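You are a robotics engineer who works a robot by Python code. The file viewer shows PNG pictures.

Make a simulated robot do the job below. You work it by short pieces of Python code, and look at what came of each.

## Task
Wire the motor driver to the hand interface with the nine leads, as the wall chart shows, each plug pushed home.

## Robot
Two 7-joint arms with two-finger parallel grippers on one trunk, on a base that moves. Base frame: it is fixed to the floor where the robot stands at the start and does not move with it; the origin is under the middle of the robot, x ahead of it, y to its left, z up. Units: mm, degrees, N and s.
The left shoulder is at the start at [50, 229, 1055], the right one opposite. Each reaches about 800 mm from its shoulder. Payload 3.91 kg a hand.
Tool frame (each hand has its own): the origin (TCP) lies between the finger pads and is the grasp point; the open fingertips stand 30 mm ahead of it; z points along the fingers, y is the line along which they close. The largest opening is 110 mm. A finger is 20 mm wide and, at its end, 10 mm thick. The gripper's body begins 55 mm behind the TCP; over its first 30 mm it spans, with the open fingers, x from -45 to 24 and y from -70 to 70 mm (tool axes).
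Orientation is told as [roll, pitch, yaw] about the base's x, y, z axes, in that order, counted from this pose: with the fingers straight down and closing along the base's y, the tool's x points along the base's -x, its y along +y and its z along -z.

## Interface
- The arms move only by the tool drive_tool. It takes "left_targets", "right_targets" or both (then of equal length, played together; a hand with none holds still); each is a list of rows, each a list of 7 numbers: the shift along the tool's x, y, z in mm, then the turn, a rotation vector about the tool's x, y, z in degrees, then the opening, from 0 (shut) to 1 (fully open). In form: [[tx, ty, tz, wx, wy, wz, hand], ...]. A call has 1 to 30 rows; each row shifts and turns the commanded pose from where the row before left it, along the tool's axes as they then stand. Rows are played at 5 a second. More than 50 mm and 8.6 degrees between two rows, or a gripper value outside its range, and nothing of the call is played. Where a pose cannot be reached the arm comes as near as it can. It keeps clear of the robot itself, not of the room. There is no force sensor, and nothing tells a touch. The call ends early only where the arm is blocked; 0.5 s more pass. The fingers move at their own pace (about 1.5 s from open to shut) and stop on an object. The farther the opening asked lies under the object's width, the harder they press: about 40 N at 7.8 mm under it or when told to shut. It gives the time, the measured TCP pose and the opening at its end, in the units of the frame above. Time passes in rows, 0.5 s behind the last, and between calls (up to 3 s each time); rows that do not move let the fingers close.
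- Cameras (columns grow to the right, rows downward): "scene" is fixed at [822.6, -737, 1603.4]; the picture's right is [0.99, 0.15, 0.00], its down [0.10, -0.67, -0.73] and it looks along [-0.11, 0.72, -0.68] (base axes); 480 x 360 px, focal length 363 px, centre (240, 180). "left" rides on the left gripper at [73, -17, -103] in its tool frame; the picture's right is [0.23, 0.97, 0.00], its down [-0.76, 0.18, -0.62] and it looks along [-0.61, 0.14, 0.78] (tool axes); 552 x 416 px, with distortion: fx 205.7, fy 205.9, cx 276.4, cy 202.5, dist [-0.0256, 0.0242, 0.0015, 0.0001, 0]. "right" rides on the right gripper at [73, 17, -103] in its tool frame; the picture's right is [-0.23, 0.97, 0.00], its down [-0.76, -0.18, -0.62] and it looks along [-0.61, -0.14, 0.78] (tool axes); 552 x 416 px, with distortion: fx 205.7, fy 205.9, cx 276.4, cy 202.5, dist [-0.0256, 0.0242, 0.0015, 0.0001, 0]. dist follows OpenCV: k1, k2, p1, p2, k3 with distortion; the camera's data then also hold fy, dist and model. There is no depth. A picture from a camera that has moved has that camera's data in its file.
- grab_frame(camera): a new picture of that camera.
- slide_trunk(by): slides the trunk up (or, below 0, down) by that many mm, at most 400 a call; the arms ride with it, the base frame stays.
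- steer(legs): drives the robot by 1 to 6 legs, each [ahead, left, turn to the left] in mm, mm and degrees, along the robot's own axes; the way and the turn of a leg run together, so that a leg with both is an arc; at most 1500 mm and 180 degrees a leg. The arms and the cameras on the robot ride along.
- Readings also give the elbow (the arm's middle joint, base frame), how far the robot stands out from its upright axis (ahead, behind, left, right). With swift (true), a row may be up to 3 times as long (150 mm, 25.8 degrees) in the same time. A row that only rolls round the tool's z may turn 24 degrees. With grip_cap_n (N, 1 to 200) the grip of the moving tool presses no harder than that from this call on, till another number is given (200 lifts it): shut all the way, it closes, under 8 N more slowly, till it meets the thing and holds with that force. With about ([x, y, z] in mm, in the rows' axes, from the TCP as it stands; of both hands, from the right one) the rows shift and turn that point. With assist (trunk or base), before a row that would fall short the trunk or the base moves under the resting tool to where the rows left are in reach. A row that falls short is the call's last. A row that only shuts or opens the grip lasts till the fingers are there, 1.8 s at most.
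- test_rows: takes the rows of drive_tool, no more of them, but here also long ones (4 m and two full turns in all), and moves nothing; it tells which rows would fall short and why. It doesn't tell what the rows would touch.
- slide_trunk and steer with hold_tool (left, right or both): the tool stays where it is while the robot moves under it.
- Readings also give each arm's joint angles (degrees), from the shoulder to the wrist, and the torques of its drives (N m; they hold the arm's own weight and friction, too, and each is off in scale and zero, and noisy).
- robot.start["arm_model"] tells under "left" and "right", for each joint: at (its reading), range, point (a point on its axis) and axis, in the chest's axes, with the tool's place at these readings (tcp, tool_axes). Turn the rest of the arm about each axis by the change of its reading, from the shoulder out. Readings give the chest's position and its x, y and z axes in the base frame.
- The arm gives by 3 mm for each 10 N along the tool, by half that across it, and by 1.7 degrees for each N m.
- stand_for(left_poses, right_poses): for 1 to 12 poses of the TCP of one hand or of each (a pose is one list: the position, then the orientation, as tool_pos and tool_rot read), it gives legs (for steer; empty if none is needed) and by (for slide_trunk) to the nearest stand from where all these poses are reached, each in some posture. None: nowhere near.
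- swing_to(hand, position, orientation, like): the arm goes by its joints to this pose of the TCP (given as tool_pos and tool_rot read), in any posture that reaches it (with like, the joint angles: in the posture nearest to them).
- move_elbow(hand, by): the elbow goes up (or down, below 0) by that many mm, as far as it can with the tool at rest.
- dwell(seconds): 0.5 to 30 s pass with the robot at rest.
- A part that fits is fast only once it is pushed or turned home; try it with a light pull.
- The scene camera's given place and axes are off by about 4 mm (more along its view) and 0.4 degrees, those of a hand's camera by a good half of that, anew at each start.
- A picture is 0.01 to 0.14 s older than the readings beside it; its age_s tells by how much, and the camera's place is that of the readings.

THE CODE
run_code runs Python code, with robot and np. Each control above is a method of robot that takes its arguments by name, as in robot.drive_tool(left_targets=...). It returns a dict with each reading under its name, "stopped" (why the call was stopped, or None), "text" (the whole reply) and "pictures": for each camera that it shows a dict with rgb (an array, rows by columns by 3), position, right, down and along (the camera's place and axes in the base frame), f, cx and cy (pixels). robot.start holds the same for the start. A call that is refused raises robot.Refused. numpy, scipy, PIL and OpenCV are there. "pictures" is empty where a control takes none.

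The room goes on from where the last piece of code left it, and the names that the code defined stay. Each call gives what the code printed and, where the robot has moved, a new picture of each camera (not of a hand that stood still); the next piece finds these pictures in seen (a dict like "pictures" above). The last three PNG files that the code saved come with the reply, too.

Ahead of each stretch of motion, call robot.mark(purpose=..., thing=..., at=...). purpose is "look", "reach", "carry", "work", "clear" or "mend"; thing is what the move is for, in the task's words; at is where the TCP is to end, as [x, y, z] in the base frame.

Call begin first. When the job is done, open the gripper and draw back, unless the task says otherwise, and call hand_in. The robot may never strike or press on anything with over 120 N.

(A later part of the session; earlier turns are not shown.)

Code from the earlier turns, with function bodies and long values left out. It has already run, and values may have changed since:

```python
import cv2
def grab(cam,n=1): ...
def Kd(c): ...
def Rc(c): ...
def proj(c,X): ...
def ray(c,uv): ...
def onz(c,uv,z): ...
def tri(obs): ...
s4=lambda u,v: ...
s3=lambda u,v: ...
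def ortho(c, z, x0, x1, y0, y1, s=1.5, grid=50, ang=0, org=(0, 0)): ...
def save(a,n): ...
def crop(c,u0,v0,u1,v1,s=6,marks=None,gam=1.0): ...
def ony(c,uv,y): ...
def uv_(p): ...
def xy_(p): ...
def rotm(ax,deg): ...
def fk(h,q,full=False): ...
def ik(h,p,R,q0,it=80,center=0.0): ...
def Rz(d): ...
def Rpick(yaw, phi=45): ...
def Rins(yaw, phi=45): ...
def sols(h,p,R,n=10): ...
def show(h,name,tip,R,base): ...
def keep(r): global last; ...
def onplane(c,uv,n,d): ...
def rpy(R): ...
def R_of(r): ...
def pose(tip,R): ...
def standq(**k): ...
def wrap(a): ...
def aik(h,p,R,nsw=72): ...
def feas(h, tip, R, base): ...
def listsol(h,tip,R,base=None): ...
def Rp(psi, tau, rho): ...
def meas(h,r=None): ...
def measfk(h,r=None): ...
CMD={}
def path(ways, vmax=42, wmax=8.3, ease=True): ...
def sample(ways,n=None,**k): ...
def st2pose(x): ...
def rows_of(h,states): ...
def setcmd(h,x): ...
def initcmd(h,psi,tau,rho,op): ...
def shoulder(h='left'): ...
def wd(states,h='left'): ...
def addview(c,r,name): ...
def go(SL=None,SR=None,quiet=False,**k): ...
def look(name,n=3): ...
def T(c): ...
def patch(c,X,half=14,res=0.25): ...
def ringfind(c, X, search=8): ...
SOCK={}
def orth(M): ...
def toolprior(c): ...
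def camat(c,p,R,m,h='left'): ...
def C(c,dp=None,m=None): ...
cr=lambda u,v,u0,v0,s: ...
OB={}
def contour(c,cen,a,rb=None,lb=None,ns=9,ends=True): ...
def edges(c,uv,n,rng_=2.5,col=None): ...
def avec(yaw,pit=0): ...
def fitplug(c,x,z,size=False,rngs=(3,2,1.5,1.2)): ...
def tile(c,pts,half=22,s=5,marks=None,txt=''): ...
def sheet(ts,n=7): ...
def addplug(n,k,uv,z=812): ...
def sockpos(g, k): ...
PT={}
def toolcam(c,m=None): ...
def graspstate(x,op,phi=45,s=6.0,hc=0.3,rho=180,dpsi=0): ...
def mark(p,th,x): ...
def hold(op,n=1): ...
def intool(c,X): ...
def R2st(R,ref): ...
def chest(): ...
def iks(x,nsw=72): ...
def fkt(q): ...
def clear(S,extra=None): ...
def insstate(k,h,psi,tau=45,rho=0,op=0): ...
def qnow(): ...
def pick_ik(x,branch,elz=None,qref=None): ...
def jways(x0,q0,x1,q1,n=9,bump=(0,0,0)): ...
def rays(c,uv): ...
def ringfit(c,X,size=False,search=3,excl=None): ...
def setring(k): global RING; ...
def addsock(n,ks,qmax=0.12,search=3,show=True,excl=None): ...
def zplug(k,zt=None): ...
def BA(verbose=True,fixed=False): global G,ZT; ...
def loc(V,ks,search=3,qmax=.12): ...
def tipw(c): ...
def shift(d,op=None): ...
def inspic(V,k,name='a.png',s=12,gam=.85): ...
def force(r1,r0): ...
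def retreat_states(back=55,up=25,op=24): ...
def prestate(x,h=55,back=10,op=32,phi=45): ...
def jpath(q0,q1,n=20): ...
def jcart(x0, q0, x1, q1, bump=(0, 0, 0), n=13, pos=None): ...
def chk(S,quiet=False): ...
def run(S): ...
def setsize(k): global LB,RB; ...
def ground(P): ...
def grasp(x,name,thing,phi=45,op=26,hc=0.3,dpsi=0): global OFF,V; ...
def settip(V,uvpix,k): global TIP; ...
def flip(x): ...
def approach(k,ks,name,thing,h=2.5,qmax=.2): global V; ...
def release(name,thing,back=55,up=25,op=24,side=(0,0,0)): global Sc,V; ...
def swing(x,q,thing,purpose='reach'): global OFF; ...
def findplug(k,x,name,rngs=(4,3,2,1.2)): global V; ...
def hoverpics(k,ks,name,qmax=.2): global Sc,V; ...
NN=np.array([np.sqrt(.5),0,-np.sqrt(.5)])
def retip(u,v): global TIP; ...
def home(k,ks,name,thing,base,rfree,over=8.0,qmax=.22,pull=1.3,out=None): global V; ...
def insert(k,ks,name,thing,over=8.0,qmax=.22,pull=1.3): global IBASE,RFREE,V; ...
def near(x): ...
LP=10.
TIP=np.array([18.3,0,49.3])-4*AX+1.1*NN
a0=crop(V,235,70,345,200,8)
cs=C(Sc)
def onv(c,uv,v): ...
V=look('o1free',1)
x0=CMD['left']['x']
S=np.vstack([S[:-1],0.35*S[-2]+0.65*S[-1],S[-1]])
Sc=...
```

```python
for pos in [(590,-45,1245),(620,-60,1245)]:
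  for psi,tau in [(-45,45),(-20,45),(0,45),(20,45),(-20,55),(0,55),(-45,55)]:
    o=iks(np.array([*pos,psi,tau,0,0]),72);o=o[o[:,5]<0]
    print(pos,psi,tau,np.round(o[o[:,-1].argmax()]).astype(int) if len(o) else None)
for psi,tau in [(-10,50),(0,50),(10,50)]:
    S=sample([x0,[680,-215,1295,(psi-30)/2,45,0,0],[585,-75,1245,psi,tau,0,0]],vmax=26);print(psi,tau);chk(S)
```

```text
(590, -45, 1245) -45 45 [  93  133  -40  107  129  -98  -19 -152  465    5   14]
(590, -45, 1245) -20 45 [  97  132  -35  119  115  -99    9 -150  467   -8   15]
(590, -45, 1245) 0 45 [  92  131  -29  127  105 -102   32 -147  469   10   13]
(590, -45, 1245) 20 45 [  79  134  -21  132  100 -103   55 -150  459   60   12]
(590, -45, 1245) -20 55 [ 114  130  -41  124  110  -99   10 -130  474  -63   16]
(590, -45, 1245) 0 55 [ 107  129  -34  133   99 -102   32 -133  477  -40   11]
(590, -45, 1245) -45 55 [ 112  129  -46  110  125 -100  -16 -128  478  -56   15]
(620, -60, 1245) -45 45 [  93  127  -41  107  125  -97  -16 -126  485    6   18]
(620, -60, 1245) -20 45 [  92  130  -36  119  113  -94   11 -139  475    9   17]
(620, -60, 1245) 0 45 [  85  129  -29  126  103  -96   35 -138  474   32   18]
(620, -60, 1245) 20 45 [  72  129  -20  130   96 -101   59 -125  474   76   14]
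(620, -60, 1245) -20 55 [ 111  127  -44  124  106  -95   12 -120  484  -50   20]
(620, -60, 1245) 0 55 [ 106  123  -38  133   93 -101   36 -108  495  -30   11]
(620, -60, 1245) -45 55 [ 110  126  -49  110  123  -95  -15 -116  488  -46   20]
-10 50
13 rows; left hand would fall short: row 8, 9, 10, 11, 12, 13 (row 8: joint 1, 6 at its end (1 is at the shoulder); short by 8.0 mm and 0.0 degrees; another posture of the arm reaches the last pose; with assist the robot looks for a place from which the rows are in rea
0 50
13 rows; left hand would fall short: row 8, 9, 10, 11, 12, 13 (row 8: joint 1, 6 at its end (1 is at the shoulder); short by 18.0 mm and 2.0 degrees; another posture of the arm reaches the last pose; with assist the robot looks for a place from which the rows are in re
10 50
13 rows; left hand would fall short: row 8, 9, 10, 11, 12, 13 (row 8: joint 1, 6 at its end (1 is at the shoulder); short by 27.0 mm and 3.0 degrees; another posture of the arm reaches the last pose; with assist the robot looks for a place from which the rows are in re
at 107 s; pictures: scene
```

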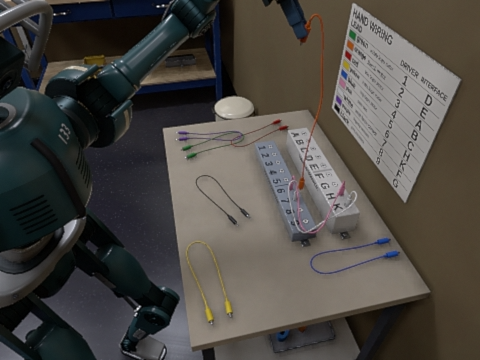

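```python
for mid,end in [([725,-200,1285,-45,42,0,0],[625,-45,1245,-55,45,0,0]),([730,-210,1275,-45,45,0,0],[630,-45,1240,-55,52,0,0]),([720,-220,1280,-50,50,0,0],[610,-40,1240,-65,55,0,0])]:
    S=sample([x0,mid,end],vmax=26);xg=insstate('2',6,-45)
    S2_=sample([end,[690,-55,1110,-52,45,0,0],[785,-88,945,-46,45,0,0],xg],vmax=30);print(mid,end);chk(S);chk(np.vstack([S,S2_]))
```

```text
[725, -200, 1285, -45, 42, 0, 0] [625, -45, 1245, -55, 45, 0, 0]
14 rows; every row is in reach
29 rows; every row is in reach
[730, -210, 1275, -45, 45, 0, 0] [630, -45, 1240, -55, 52, 0, 0]
14 rows; every row is in reach
28 rows; every row is in reach
[720, -220, 1280, -50, 50, 0, 0] [610, -40, 1240, -65, 55, 0, 0]
15 rows; every row is in reach
30 rows; every row is in reach
at 107 s; pictures: scene
```

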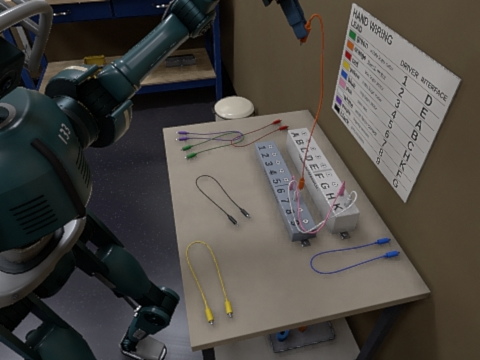

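```python
end=[608,-25,1248,-56,46,0,0]
S=sample([x0,[725,-300,1350,-38,40,0,0],[690,-165,1295,-48,44,0,0],end],vmax=24);S=np.vstack([S[:-1],0.35*S[-2]+0.65*S[-1],S[-1]])
if chk(S):
    mark('carry','orange lead, first plug to driver socket 2',insstate('2',6,-45));run(S);Sc=grab('scene',1);Sc=grab('scene',1);save(crop(Sc,140,0,380,260,5),'b.png')
```

```text
18 rows; every row is in reach
t 111.0 cmd tip [ 608.  -25. 1248.  -56.   46.    0.    0.] err [-0.34 -0.77  1.36] [-0.04  0.06  1.82] rot [ 0.08 -0.12  0.04] gap 13.0 
 q [108.5, 116.2, -42.6, 95.3, 121.8, -115.8, -22.9] chestz 1159.7 ["left joints allow a turn about the tool's z of: [140.0, -220.0]"]
at 112 s; pictures: scene, left, b.png
```

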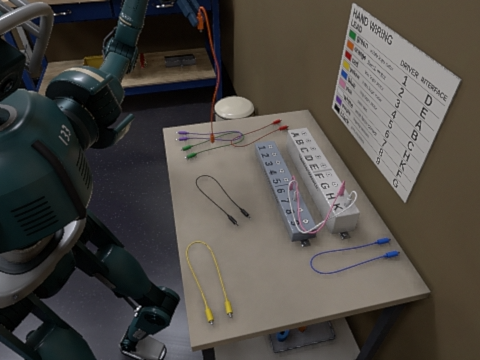

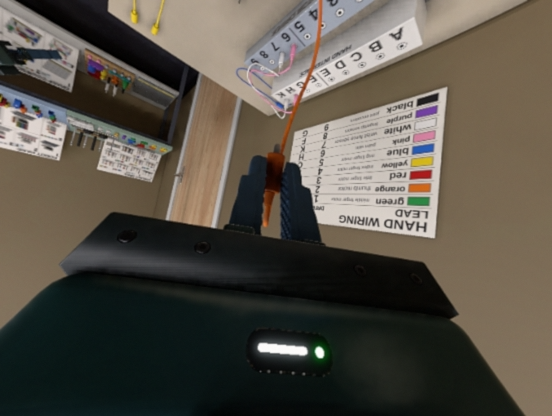

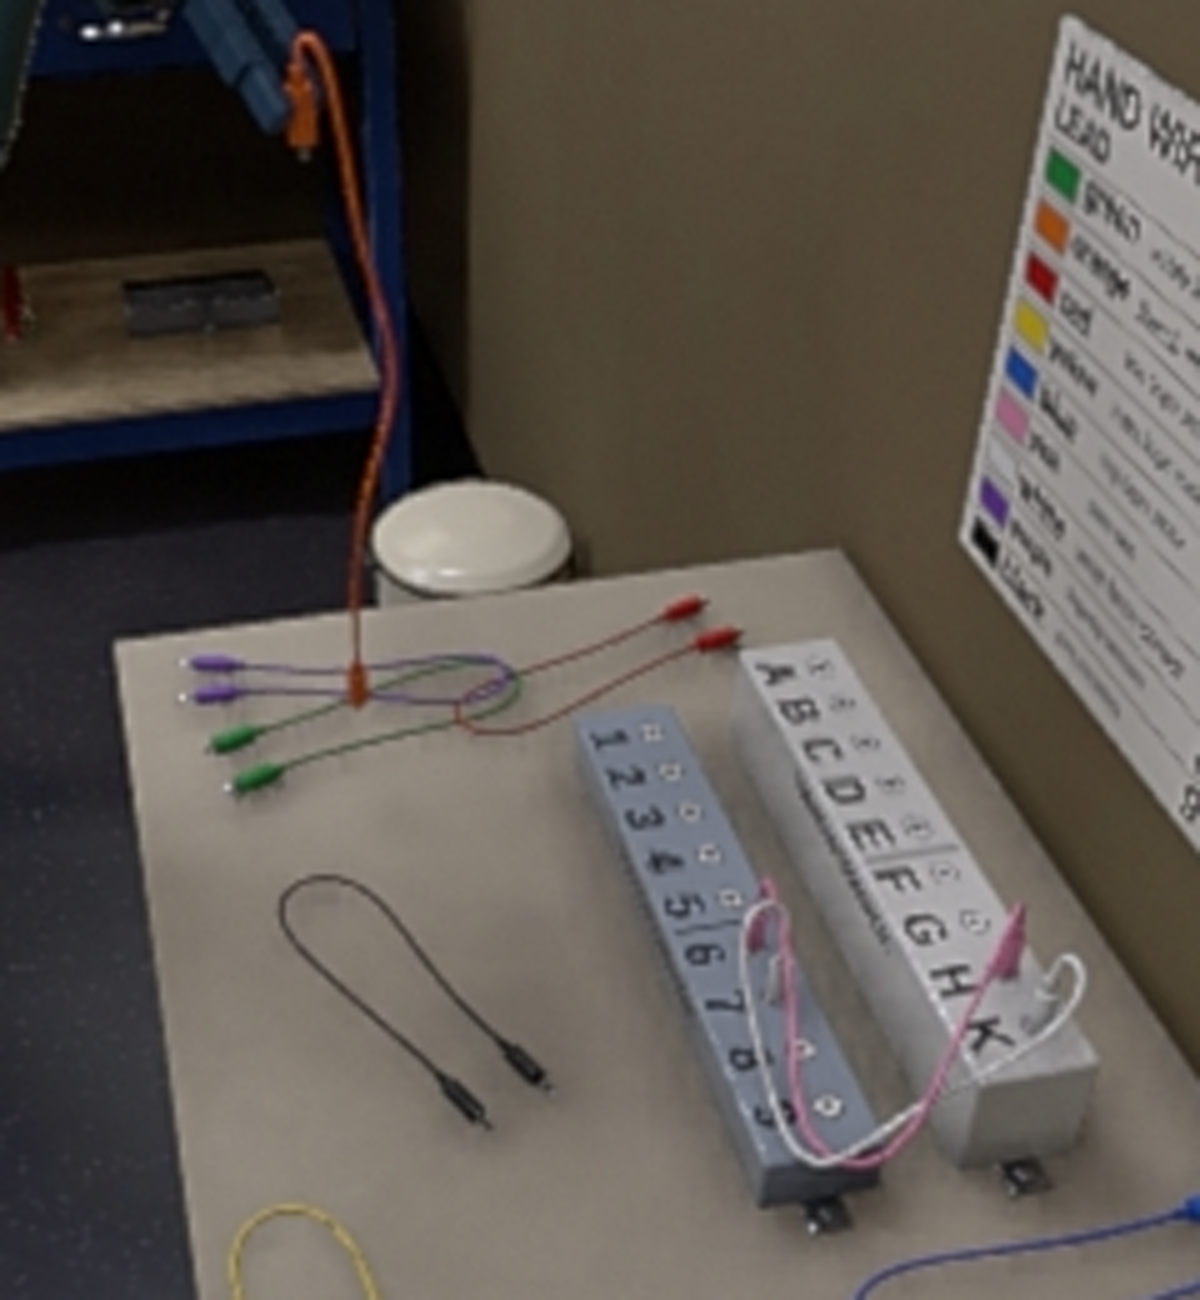

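```python
ims=[]
for i in range(4):
    Sc=grab('scene',1);ims.append(crop(Sc,180,100,260,170,5))
save(np.hstack(ims),'a.png');cs=C(Sc)
for v in(-30,-50,-70,-90): print(onv(cs,cr(358,712,140,0,5),v))
```

```text
[615.63 -30.   868.95]
[613.05 -50.   884.11]
[610.47 -70.   899.27]
[607.89 -90.   914.43]
at 114 s; pictures: a.png
```

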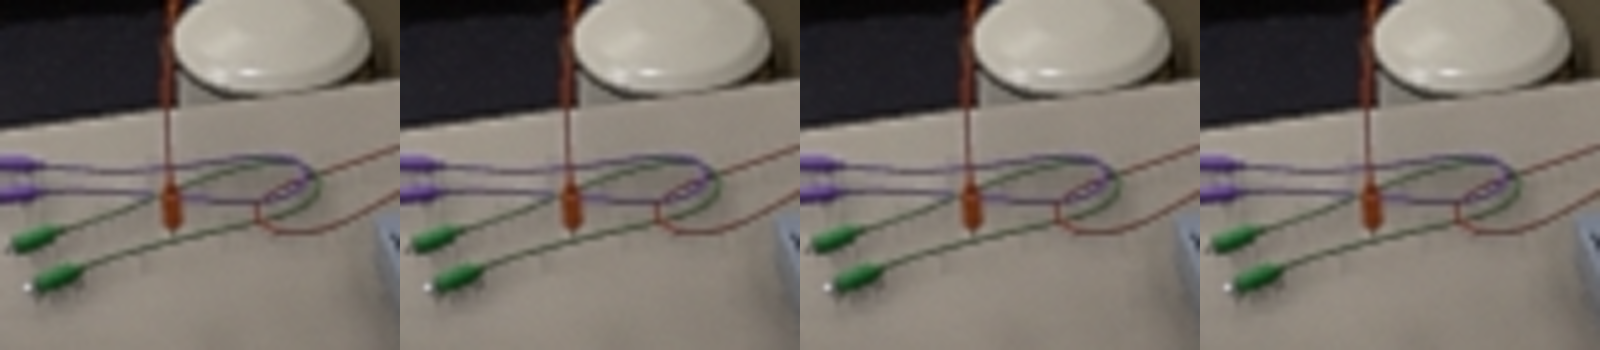

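```python
TIP=TIP+0.25*NN;OFF=np.array([-.3,-.3,.6])
x0=CMD['left']['x'];xg=insstate('2',6,-45)
S=sample([x0,[612,-25,1170,-55,45,0,0],[680,-48,1065,-51,45,0,0],[785,-88,935,-46,45,0,0],xg+[-2,1,16,0,0,0,0],xg],vmax=28);print(clear(S,TIP))
if chk(S):
    run(S);hoverpics('2','1234','o1h')
```

```text
[398, 371, 345, 319, 297, 277, 257, 237, 216, 197, 178, 134, 98, 77, 55, 31, 5]
17 rows; every row is in reach
t 118.4 cmd tip [ 809.95 -101.94  867.73  -45.     45.      0.      0.  ] err [0.75 0.4  1.56] [ 0.97 -0.02  0.75] rot [-0.24 -0.04 -0.14] gap 13.0 
 q [116.5, 112.4, -129.6, 93.1, 110.6, -38.4, -45.5] chestz 1157.9 ["left joints allow a turn about the tool's z of: [130.0, -250.0]"]
o1h 1(0.4,1.1 q0.09) 2(0.5,1.0 q0.08) 3(0.4,1.0 q0.09) 4(0.8,0.8 q0.05)
  dp [-0.45 -1.05  0.    0.02  0.   -0.02] res px 0.11
tip-socket [ 0.48 -0.31  6.08] off [ 0.19 -0.4   0.62]
at 119 s; pictures: scene, left, a.png, b.png
```

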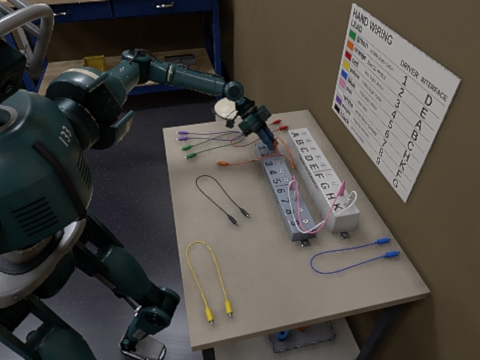

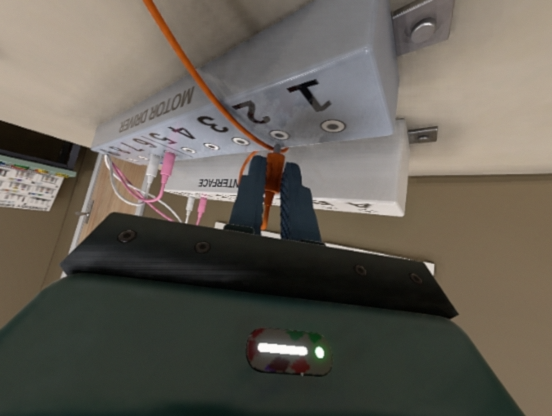

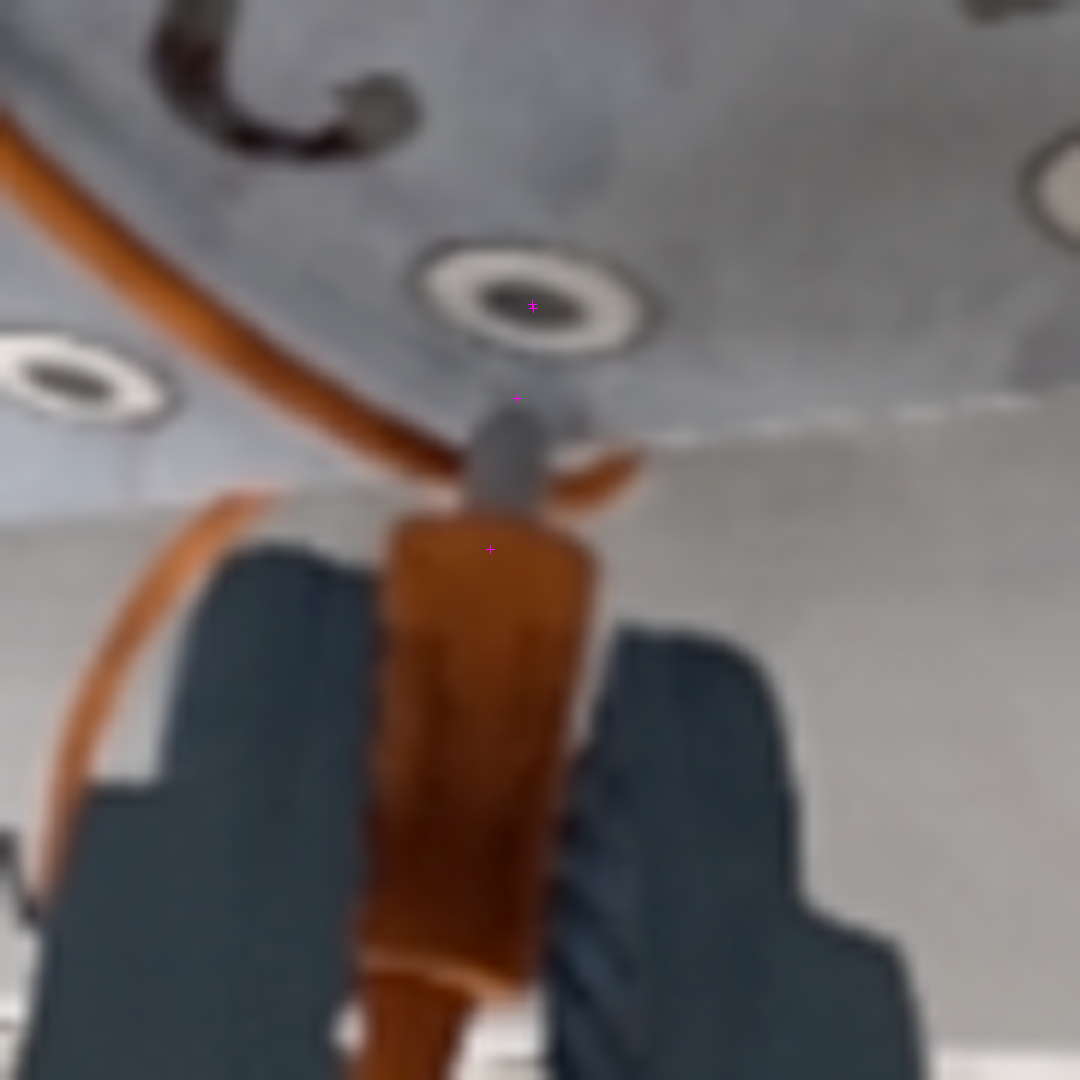

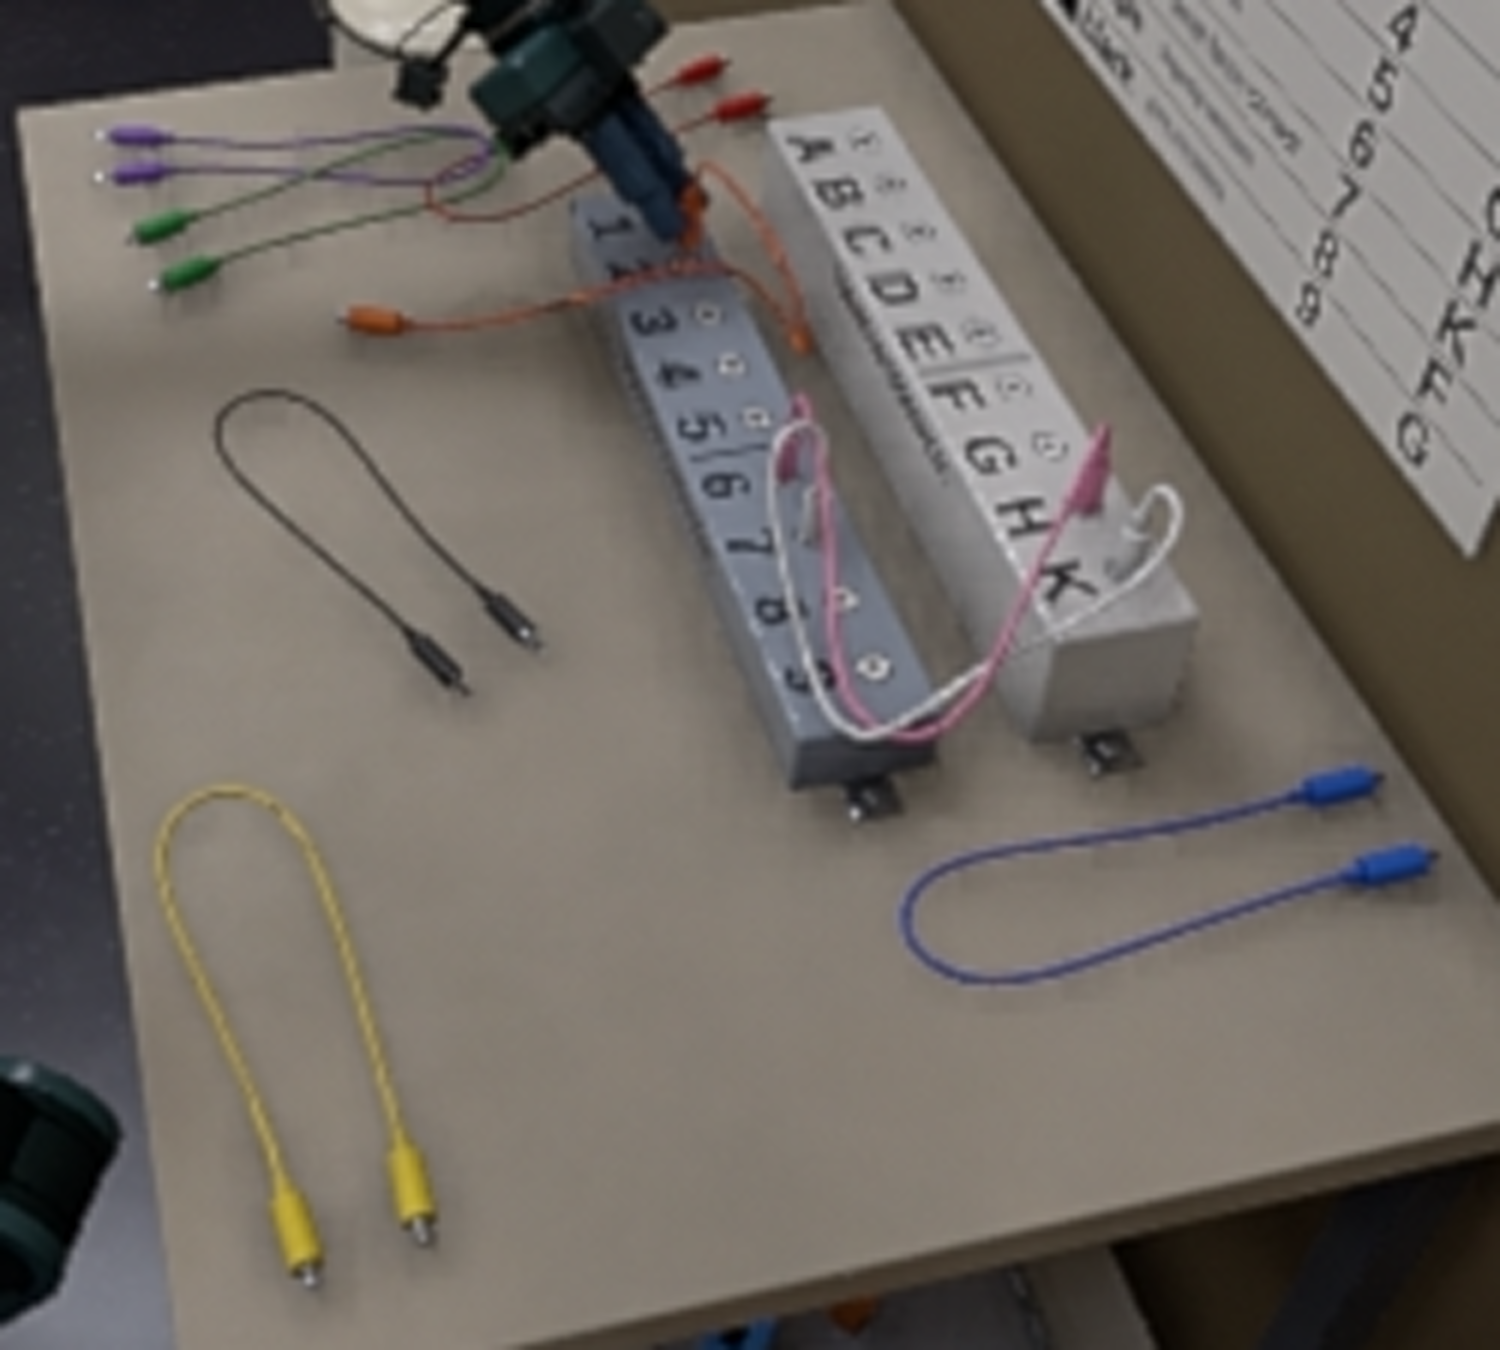

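```python
c=C(V)
for u in [(100,215),(250,350),(400,450)]: print([ (onz(c,cr(*u,235,110,12),z)-SOCK['2'])[:2].round(0) for z in(842.5,846,850)])
import inspect
def home(k,ks,name,thing,base,rfree,over=8.0,qmax=.22,pull=1.3,out=None):
    global V
    out=out or [];at=lambda dep:base-np.array([0,0,dep,0,0,0,0]);mark('work',thing,at(LP))
    go(np.array([at(LP-2+(2 if LP<12 else 0)),at(LP+3),at(LP+over-2),at(LP+over)]));V=look(name+'s',2);c=loc(V,ks,qmax=qmax);e=tipw(c)-SOCK[k];print('PRESS',e,force(last,rfree));out.append(inspic(V,k,s=7))
    if e[2]<-(LP-.45):
        go(np.array([at(LP+2),at(LP-pull)]));V=look(name+'p',2);c=loc(V,ks,qmax=qmax);e=tipw(c)-SOCK[k];print('PULL',e,force(last,rfree));out.append(inspic(V,k,s=7))
    save(np.hstack(out),'a.png')
    for key in [kk for kk in OB if kk[0].startswith(name) and kk[0][len(name)] in 'isp' and not kk[0].endswith('pre')]: del OB[key]
retip(517,398)
insert('2','134','o1','orange lead, first plug into driver socket 2')
```

```text
[array([-21., -17.]), array([-26., -11.]), array([-32.,  -4.])]
[array([ -4., -20.]), array([-10., -14.]), array([-16.,  -7.])]
[array([ 13., -20.]), array([  6., -14.]), array([-2., -7.])]
TIP [15.35 -0.18 45.81] perp -21.543289288975867 along 43.24825301760776
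t 119.6 cmd tip [ 809.45 -101.64  854.66  -45.     45.      0.      0.  ] err [-0.93  0.33  3.23] [ 0.15 -0.64  2.9 ] rot [-0.4  -0.3  -0.37] gap 13.0 
 q [117.4, 112.2, -132.2, 92.3, 112.1, -36.9, -47.5] chestz 1156.9 ["left joints allow a turn about the tool's z of: [130.0, -250.0]"]
o1i 1(-1.2,0.4 q0.10) 3(-1.3,1.0 q0.15) 4(-1.7,1.8 q0.07)
  dp [ 0.55 -0.12  0.36 -0.04 -0.    0.02] res px 0.14
IN [-0.08 -0.19 -3.74] [ 2.75 -1.12 -6.4 ]
t 120.9 cmd tip [ 809.45 -101.64  843.66  -45.     45.      0.      0.  ] err [-0.32 -0.56  7.63] [-1.7   0.12  7.87] rot [-0.59 -0.68 -0.23] gap 13.0 
 q [120.1, 112.6, -135.5, 91.3, 112.5, -36.1, -49.2] chestz 1160.2 ["left joints allow a turn about the tool's z of: [120.0, -250.0]"]
o1s 1(-0.9,0.6 q0.14) 3-X(-0.5,0.8 q0.27) 4(-0.5,1.0 q0.08)
  dp [ 0.01 -0.16  0.35  0.03 -0.   -0.01] res px 0.07
PRESS [ -0.12  -0.2  -10.21] [  4.88  -3.6  -14.3 ]
t 121.5 cmd tip [ 809.45 -101.64  852.96  -45.     45.      0.      0.  ] err [ 0.15 -0.75 -1.27] [ 0.6   0.54 -1.25] rot [-0.22  0.08 -0.31] gap 13.0 
 q [119.0, 112.4, -134.2, 91.8, 111.5, -36.7, -47.6] chestz 1159.3 ["left joints allow a turn about the tool's z of: [130.0, -250.0]"]
o1p 1(-1.3,0.2 q0.13) 3-X(-1.0,0.7 q0.22) 4(-1.3,1.1 q0.10)
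  dp [ 0.43  0.22  0.4   0.01 -0.    0.  ] res px 0.02
PULL [ -0.12  -0.18 -10.18] [ 0.61 -0.34  1.93]
at 122 s; pictures: scene, left, a.png
```

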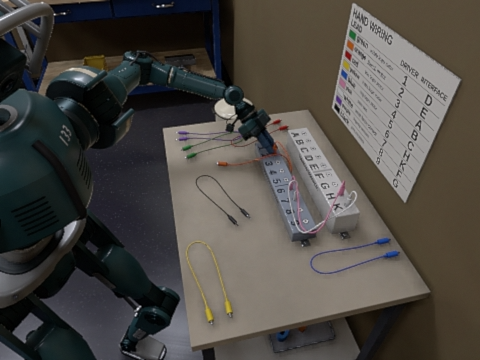

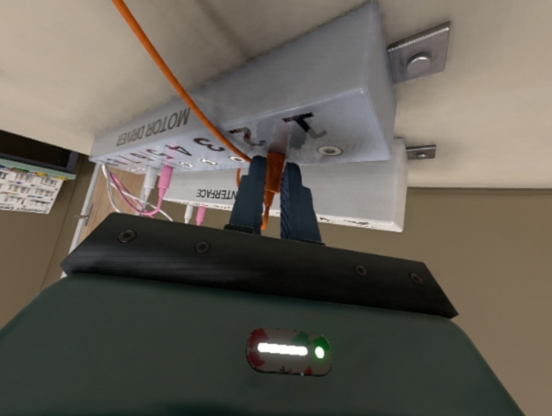

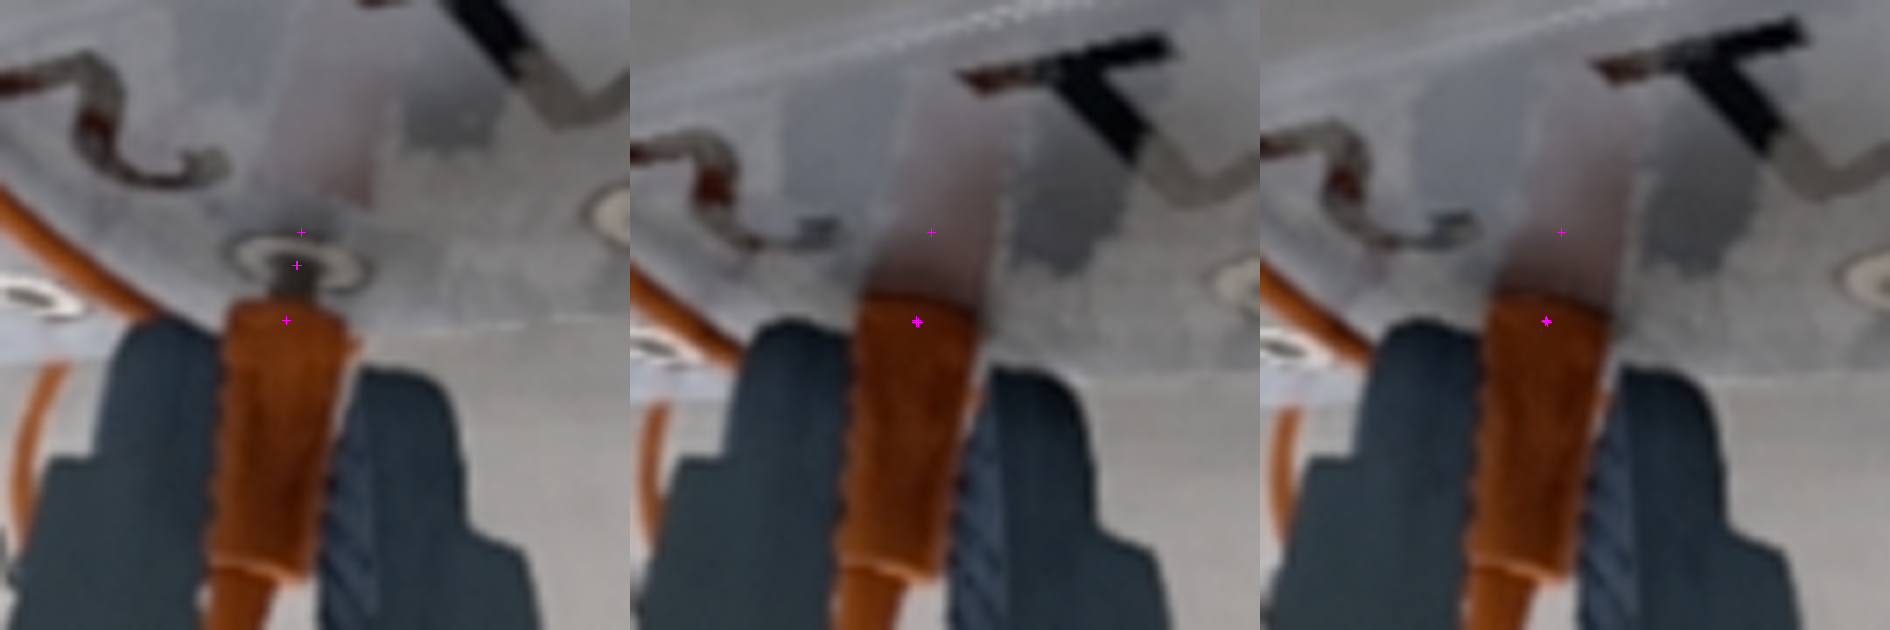

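```python
release('o1r','orange lead, first plug',55,30,op=26)
OFF=np.array([0,-.2,0.5]);x=np.array([*PT['k0'],-66.3]);xp=prestate(x,h=55);x0=CMD['left']['x'];print(xp)
S=sample([x0,[705,-190,925,-56,45,90,32],xp]);print(clear(S),wd(S))
if chk(S):
    mark('reach','black lead, first plug',xp);run(S);x=findplug('k',x,'k1pre');save(cv2.resize(V['rgb'][:260,:330],None,fx=4,fy=4,interpolation=cv2.INTER_CUBIC),'b.png')
```

```text
t 123.6 cmd tip [781.95 -74.14 921.85 -45.    45.     0.    32.  ] err [ 0.26 -0.24  0.84] [-0.74  0.91  0.83] rot [0.16 0.26 0.03] gap 32.7 
 q [112.6, 120.4, -114.5, 98.9, 106.5, -50.4, -42.1] chestz 1159.8 ["left joints allow a turn about the tool's z of: [130.0, -250.0]"]
[ 659.43 -292.88  862.78  -66.3    45.    180.     32.  ]
[77, 79, 82, 84, 87, 108, 108, 108, 108, 108, 109, 109, 108, 106, 103, 99, 94, 89, 84, 78, 73, 66, 60, 54] [418 408 399 390 382 374 366 358 351 344 337 331 326 321 316 312 309 306 304 303 302 302 303 305]
24 rows; left hand would fall short: row 21 (row 21: joint 7 at its end (1 is at the shoulder); short by 6.0 mm and 6.0 degrees; another posture of the arm reaches the last pose; with assist the robot looks for a place from which the rows are in reach)
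at 124 s; pictures: scene, left, b.png, a.png
```

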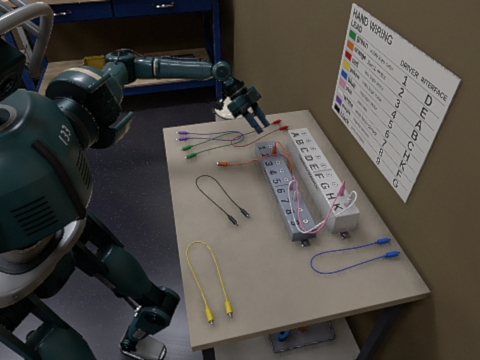

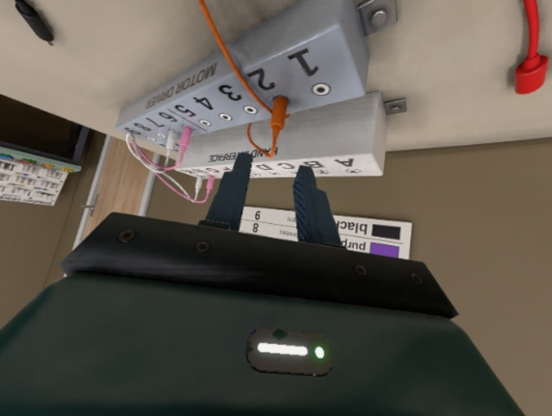

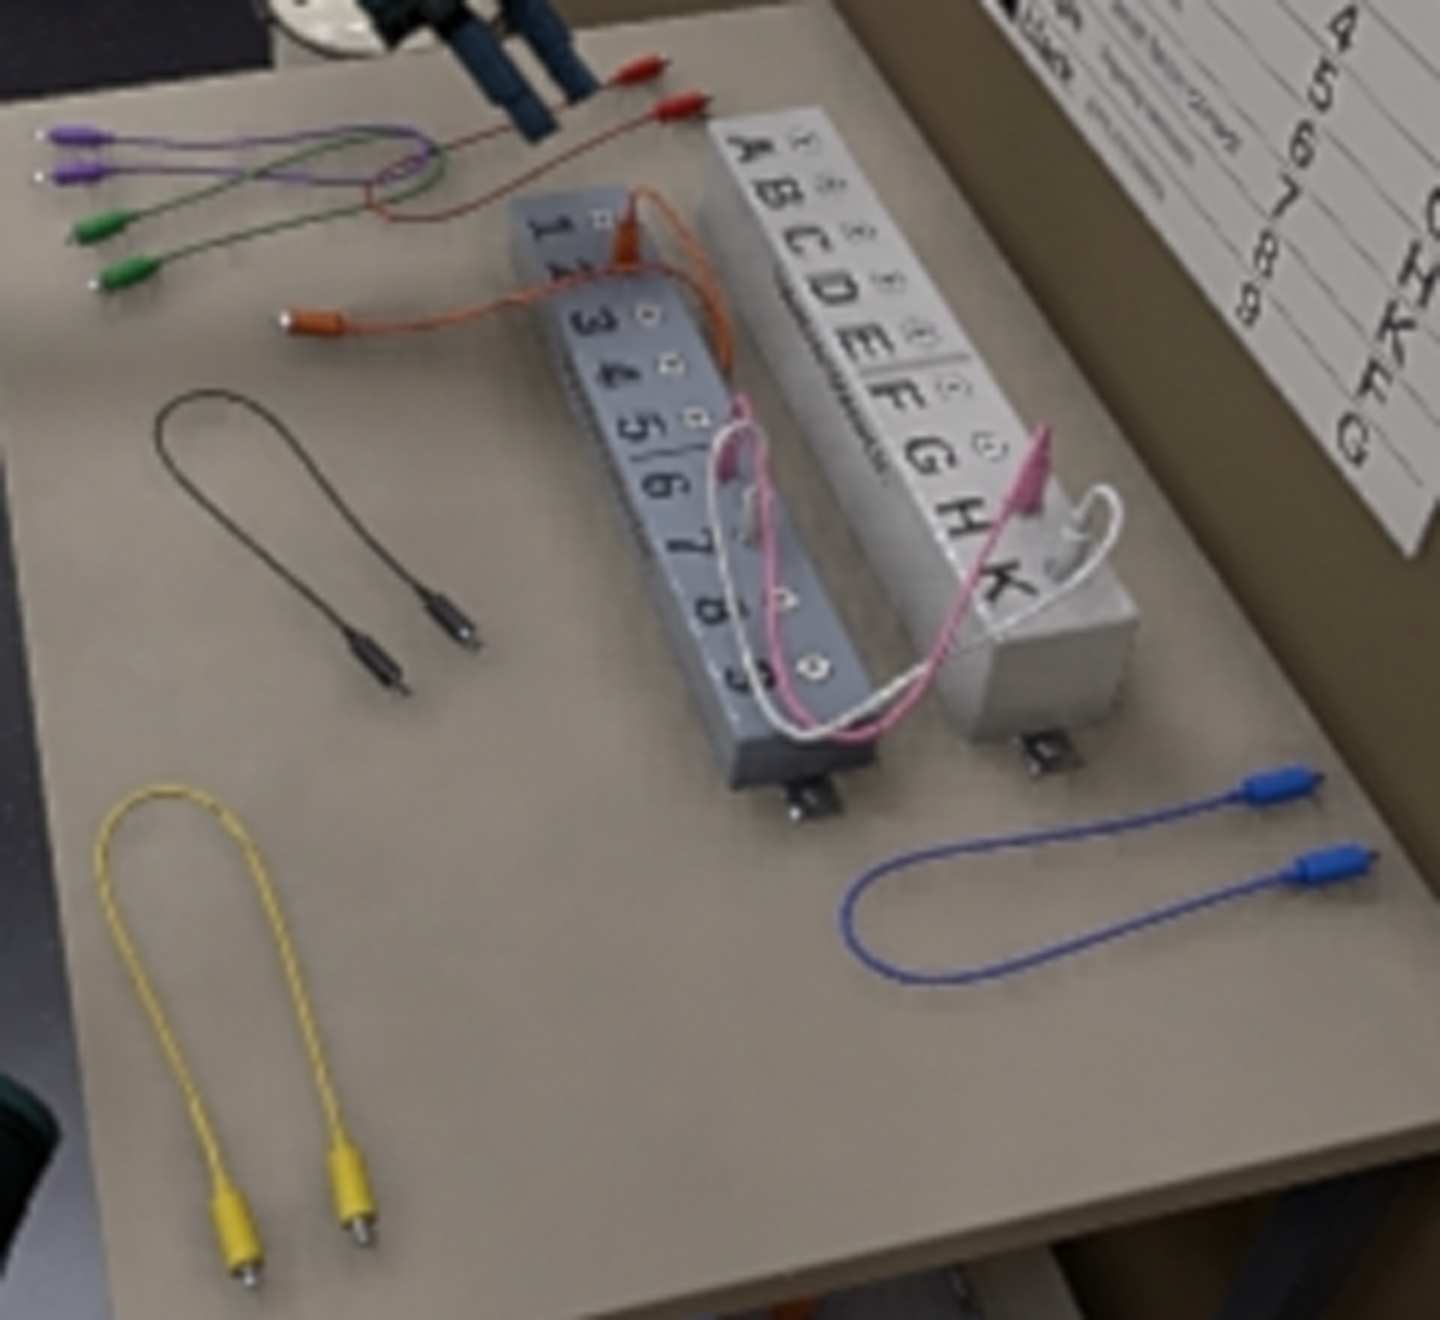

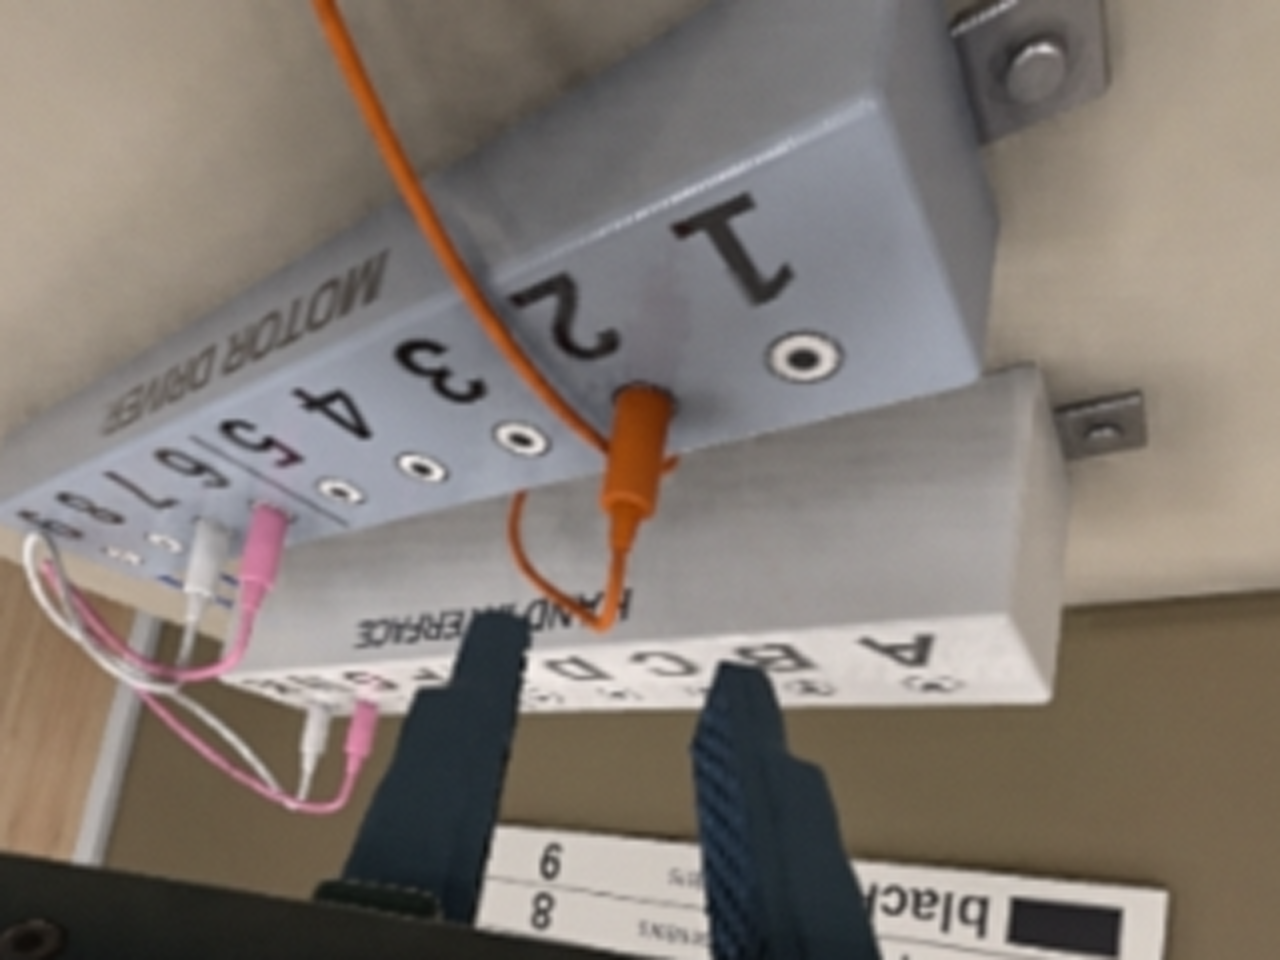

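```python
print(np.round(iks(xp,36)).astype(int))
ok=False
for mid in ([690,-215,905,-50,45,85,32],[680,-240,895,-45,45,90,32],[670,-260,890,-50,45,100,32]):
    S=sample([x0,mid,xp]);print(clear(S))
    if chk(S): ok=True;break
if ok:
    mark('reach','black lead, first plug',xp);run(S);x=findplug('k',x,'k1pre');save(cv2.resize(V['rgb'][:260,:330],None,fx=4,fy=4,interpolation=cv2.INTER_CUBIC),'b.png')
```

```text
[[ 119  113 -143  128 -101   33  -19  -37  520  -66    4]
 [ 100  106 -130  128 -100   24  -16  -18  531  -26   16]
 [  67  102 -102  128 -100   15  -11    7  536   14   16]
 [  26  103  -66  128 -107    6    0   35  535   50   16]
 [  -2  108  -44  128  123    3  135   67  528   82   16]
 [ -17  115  -35  128  101   12  161  101  515  110   11]
 [ -27  122  -31  128  100   21  166  137  496  132    6]
 [ -35  130  -29  128  101   30  170  174  473  148    2]
 [ 119  113 -143  128   79  -33  161  -37  520  -66    4]
 [ 100  106 -130  128   80  -24  164  -18  531  -26    8]
 [  67  102 -102  128   80  -15  169    7  536   14    3]
 [  -2  108  -44  128  -57   -3  -45   67  528   82   16]
 [ -17  115  -35  128  -79  -12  -19  101  515  110   16]
 [ -27  122  -31  128  -80  -21  -14  137  496  132   16]
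 [ -35  130  -29  128  -79  -30  -10  174  473  148   16]
 [ -41  138  -29  128  -78  -39   -7  209  445  157    9]
 [ -47  145  -31  128  -76  -48   -4  243  413  159    2]]
[75, 76, 77, 102, 100, 98, 95, 94, 92, 90, 89, 86, 83, 80, 77, 75, 72, 69, 67, 64, 62, 59, 57, 54]
24 rows; every row is in reach
t 129.2 cmd tip [ 659.43 -292.88  862.78  -66.3    45.    180.     32.  ] err [0.43 1.02 0.31] [ 0.07 -0.63  0.59] rot [ 0.15 -0.09 -0.06] gap 32.7 
 q [17.7, 104.5, -59.4, 128.2, 68.1, -4.5, -173.6] chestz 1156.7 ["left joints allow a turn about the tool's z of: [160.0, -360.0]"]
[ 663.85 -300.9   -66.  ] 0.10821883553818315 sized [ 663.84 -300.91  -66.05    5.56   27.33] 0.06360807774789734 off [0.5  0.39 0.5 ]
at 129 s; pictures: scene, left, a.png, b.png
```

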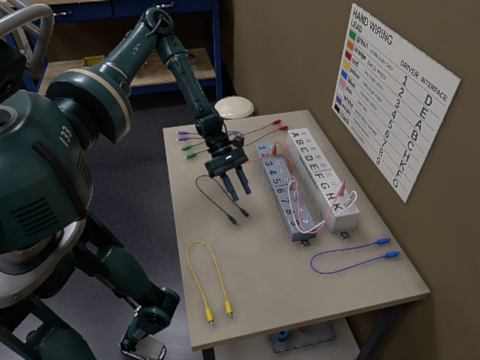

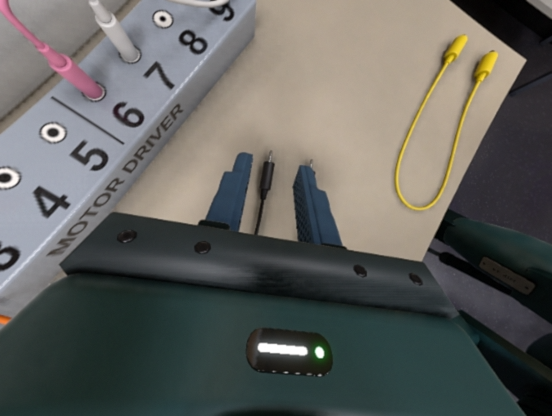

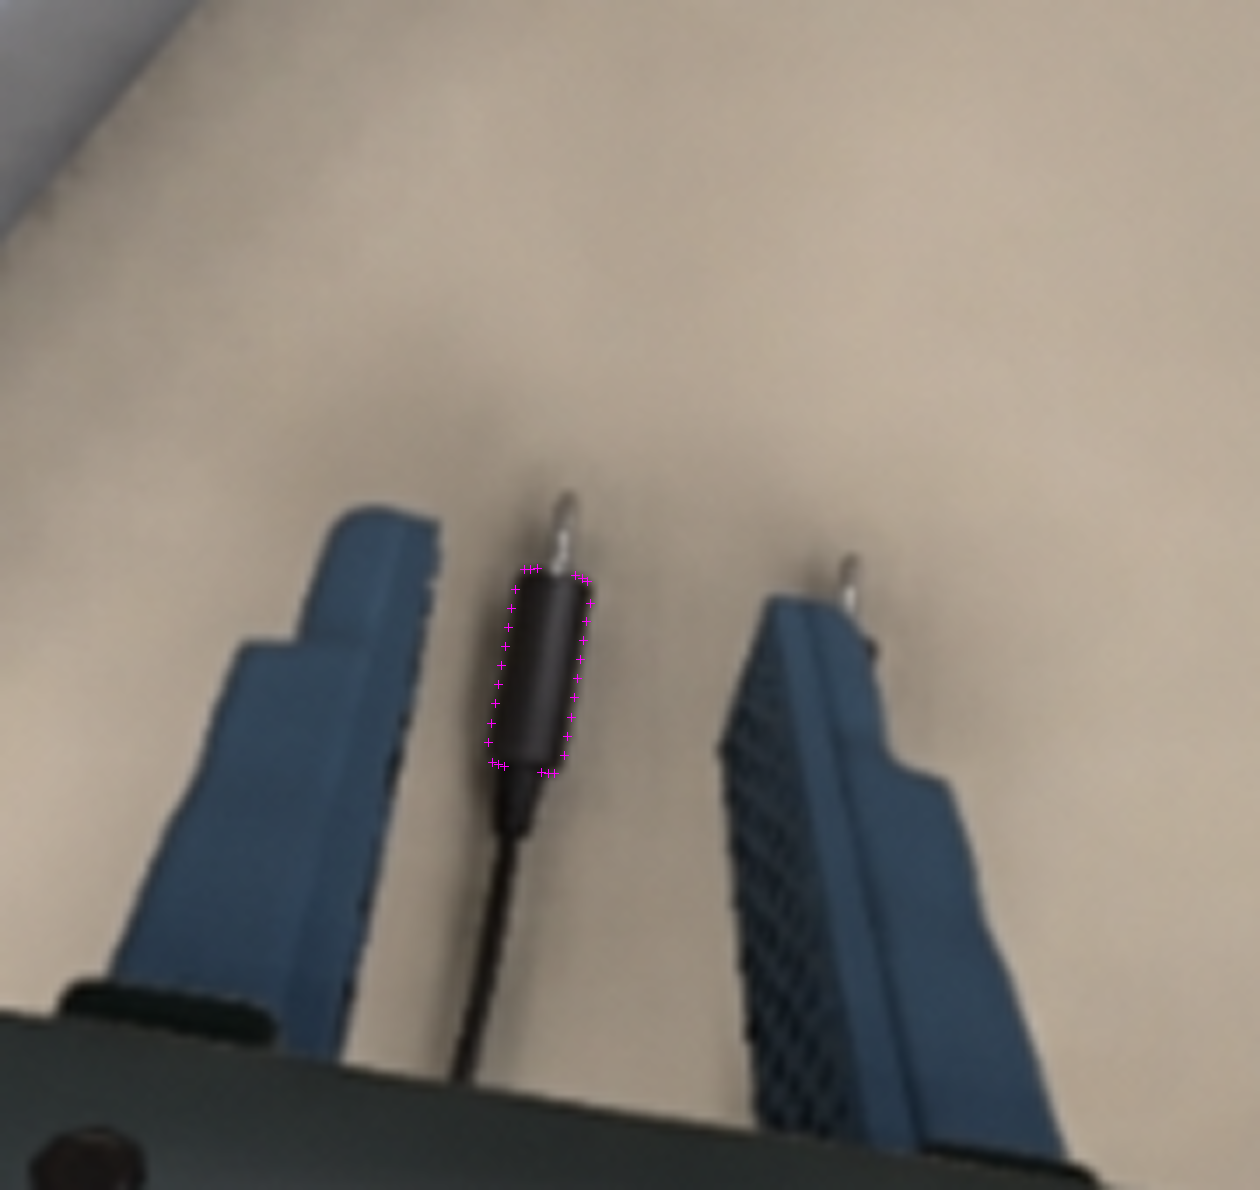

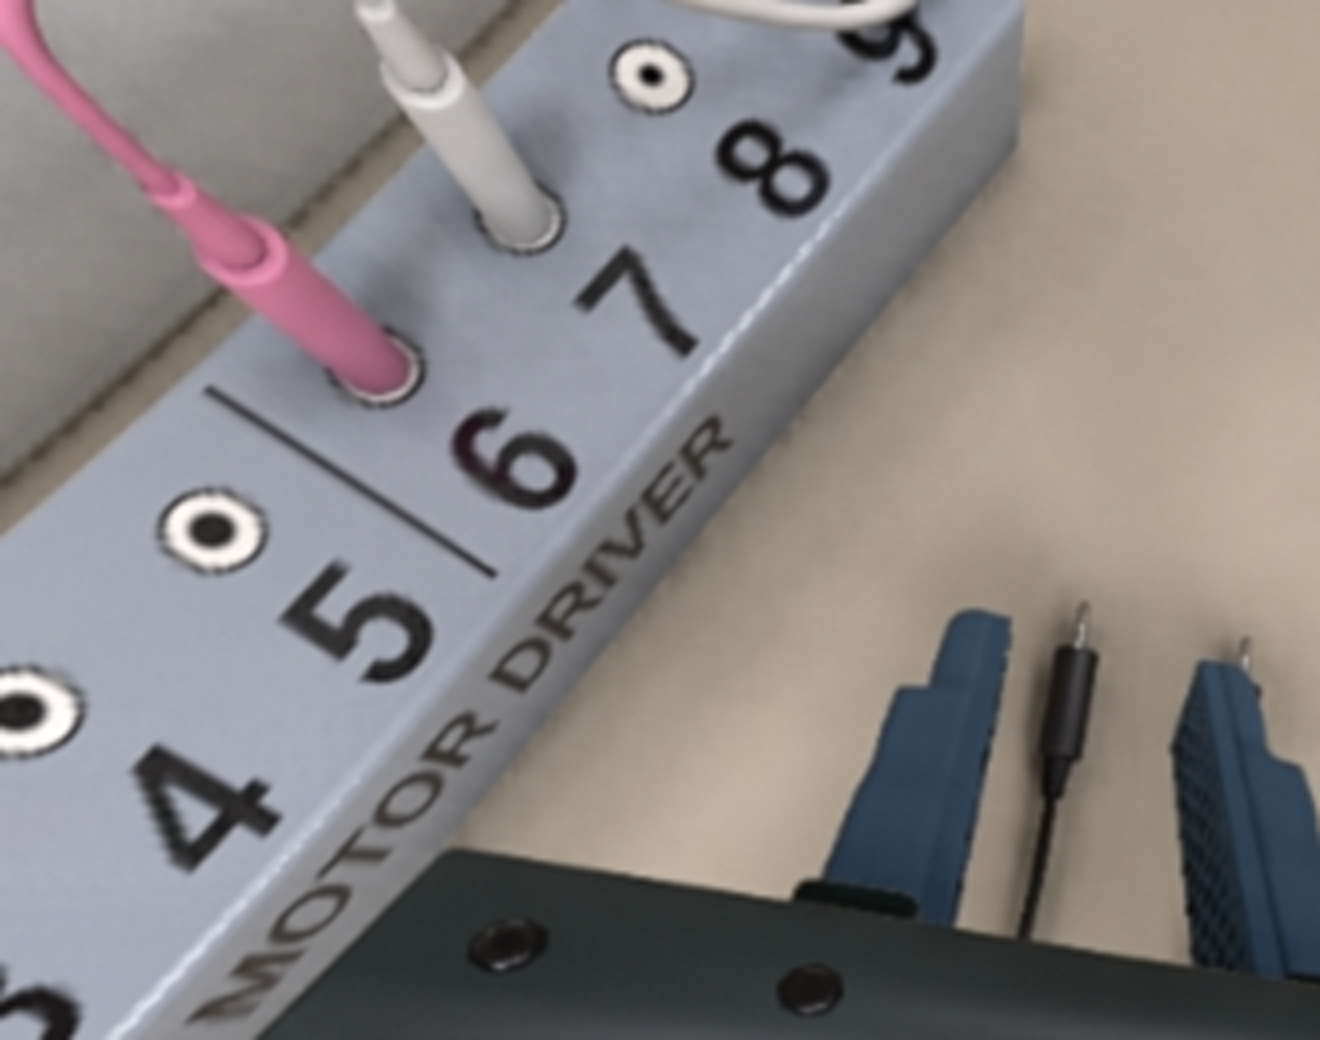

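```python
loc(V,'58');x=fitplug(C(V),x,zplug('k'),True,(1.2,))[0][:3];print(x)
LP=14.;TIP=np.array([18.3,0,49.3])
grasp(x,'k1g','black lead, first plug',hc=0.1)
```

```text
k1pre 5(0.3,0.3 q0.07)
  dp [-0.17 -0.3  -0.19 -0.    0.01 -0.01] res px 0.01
[ 663.69 -301.13  -66.05]
5 rows; every row is in reach
t 131.1 cmd tip [ 663.8  -302.2   807.77  -66.05   45.    180.      0.  ] err [ 0.94 -0.57  0.82] [ 0.35 -0.26  2.28] rot [-0.06 -0.11  0.02] gap 10.0 
 q [34.1, 92.7, -80.2, 120.7, 35.1, -6.1, -148.0] chestz 1165.9 ["left joints allow a turn about the tool's z of: [160.0, -350.0]"]
off [ 0.06 -0.39  0.61]
at 131 s; pictures: scene, left, a.png
```

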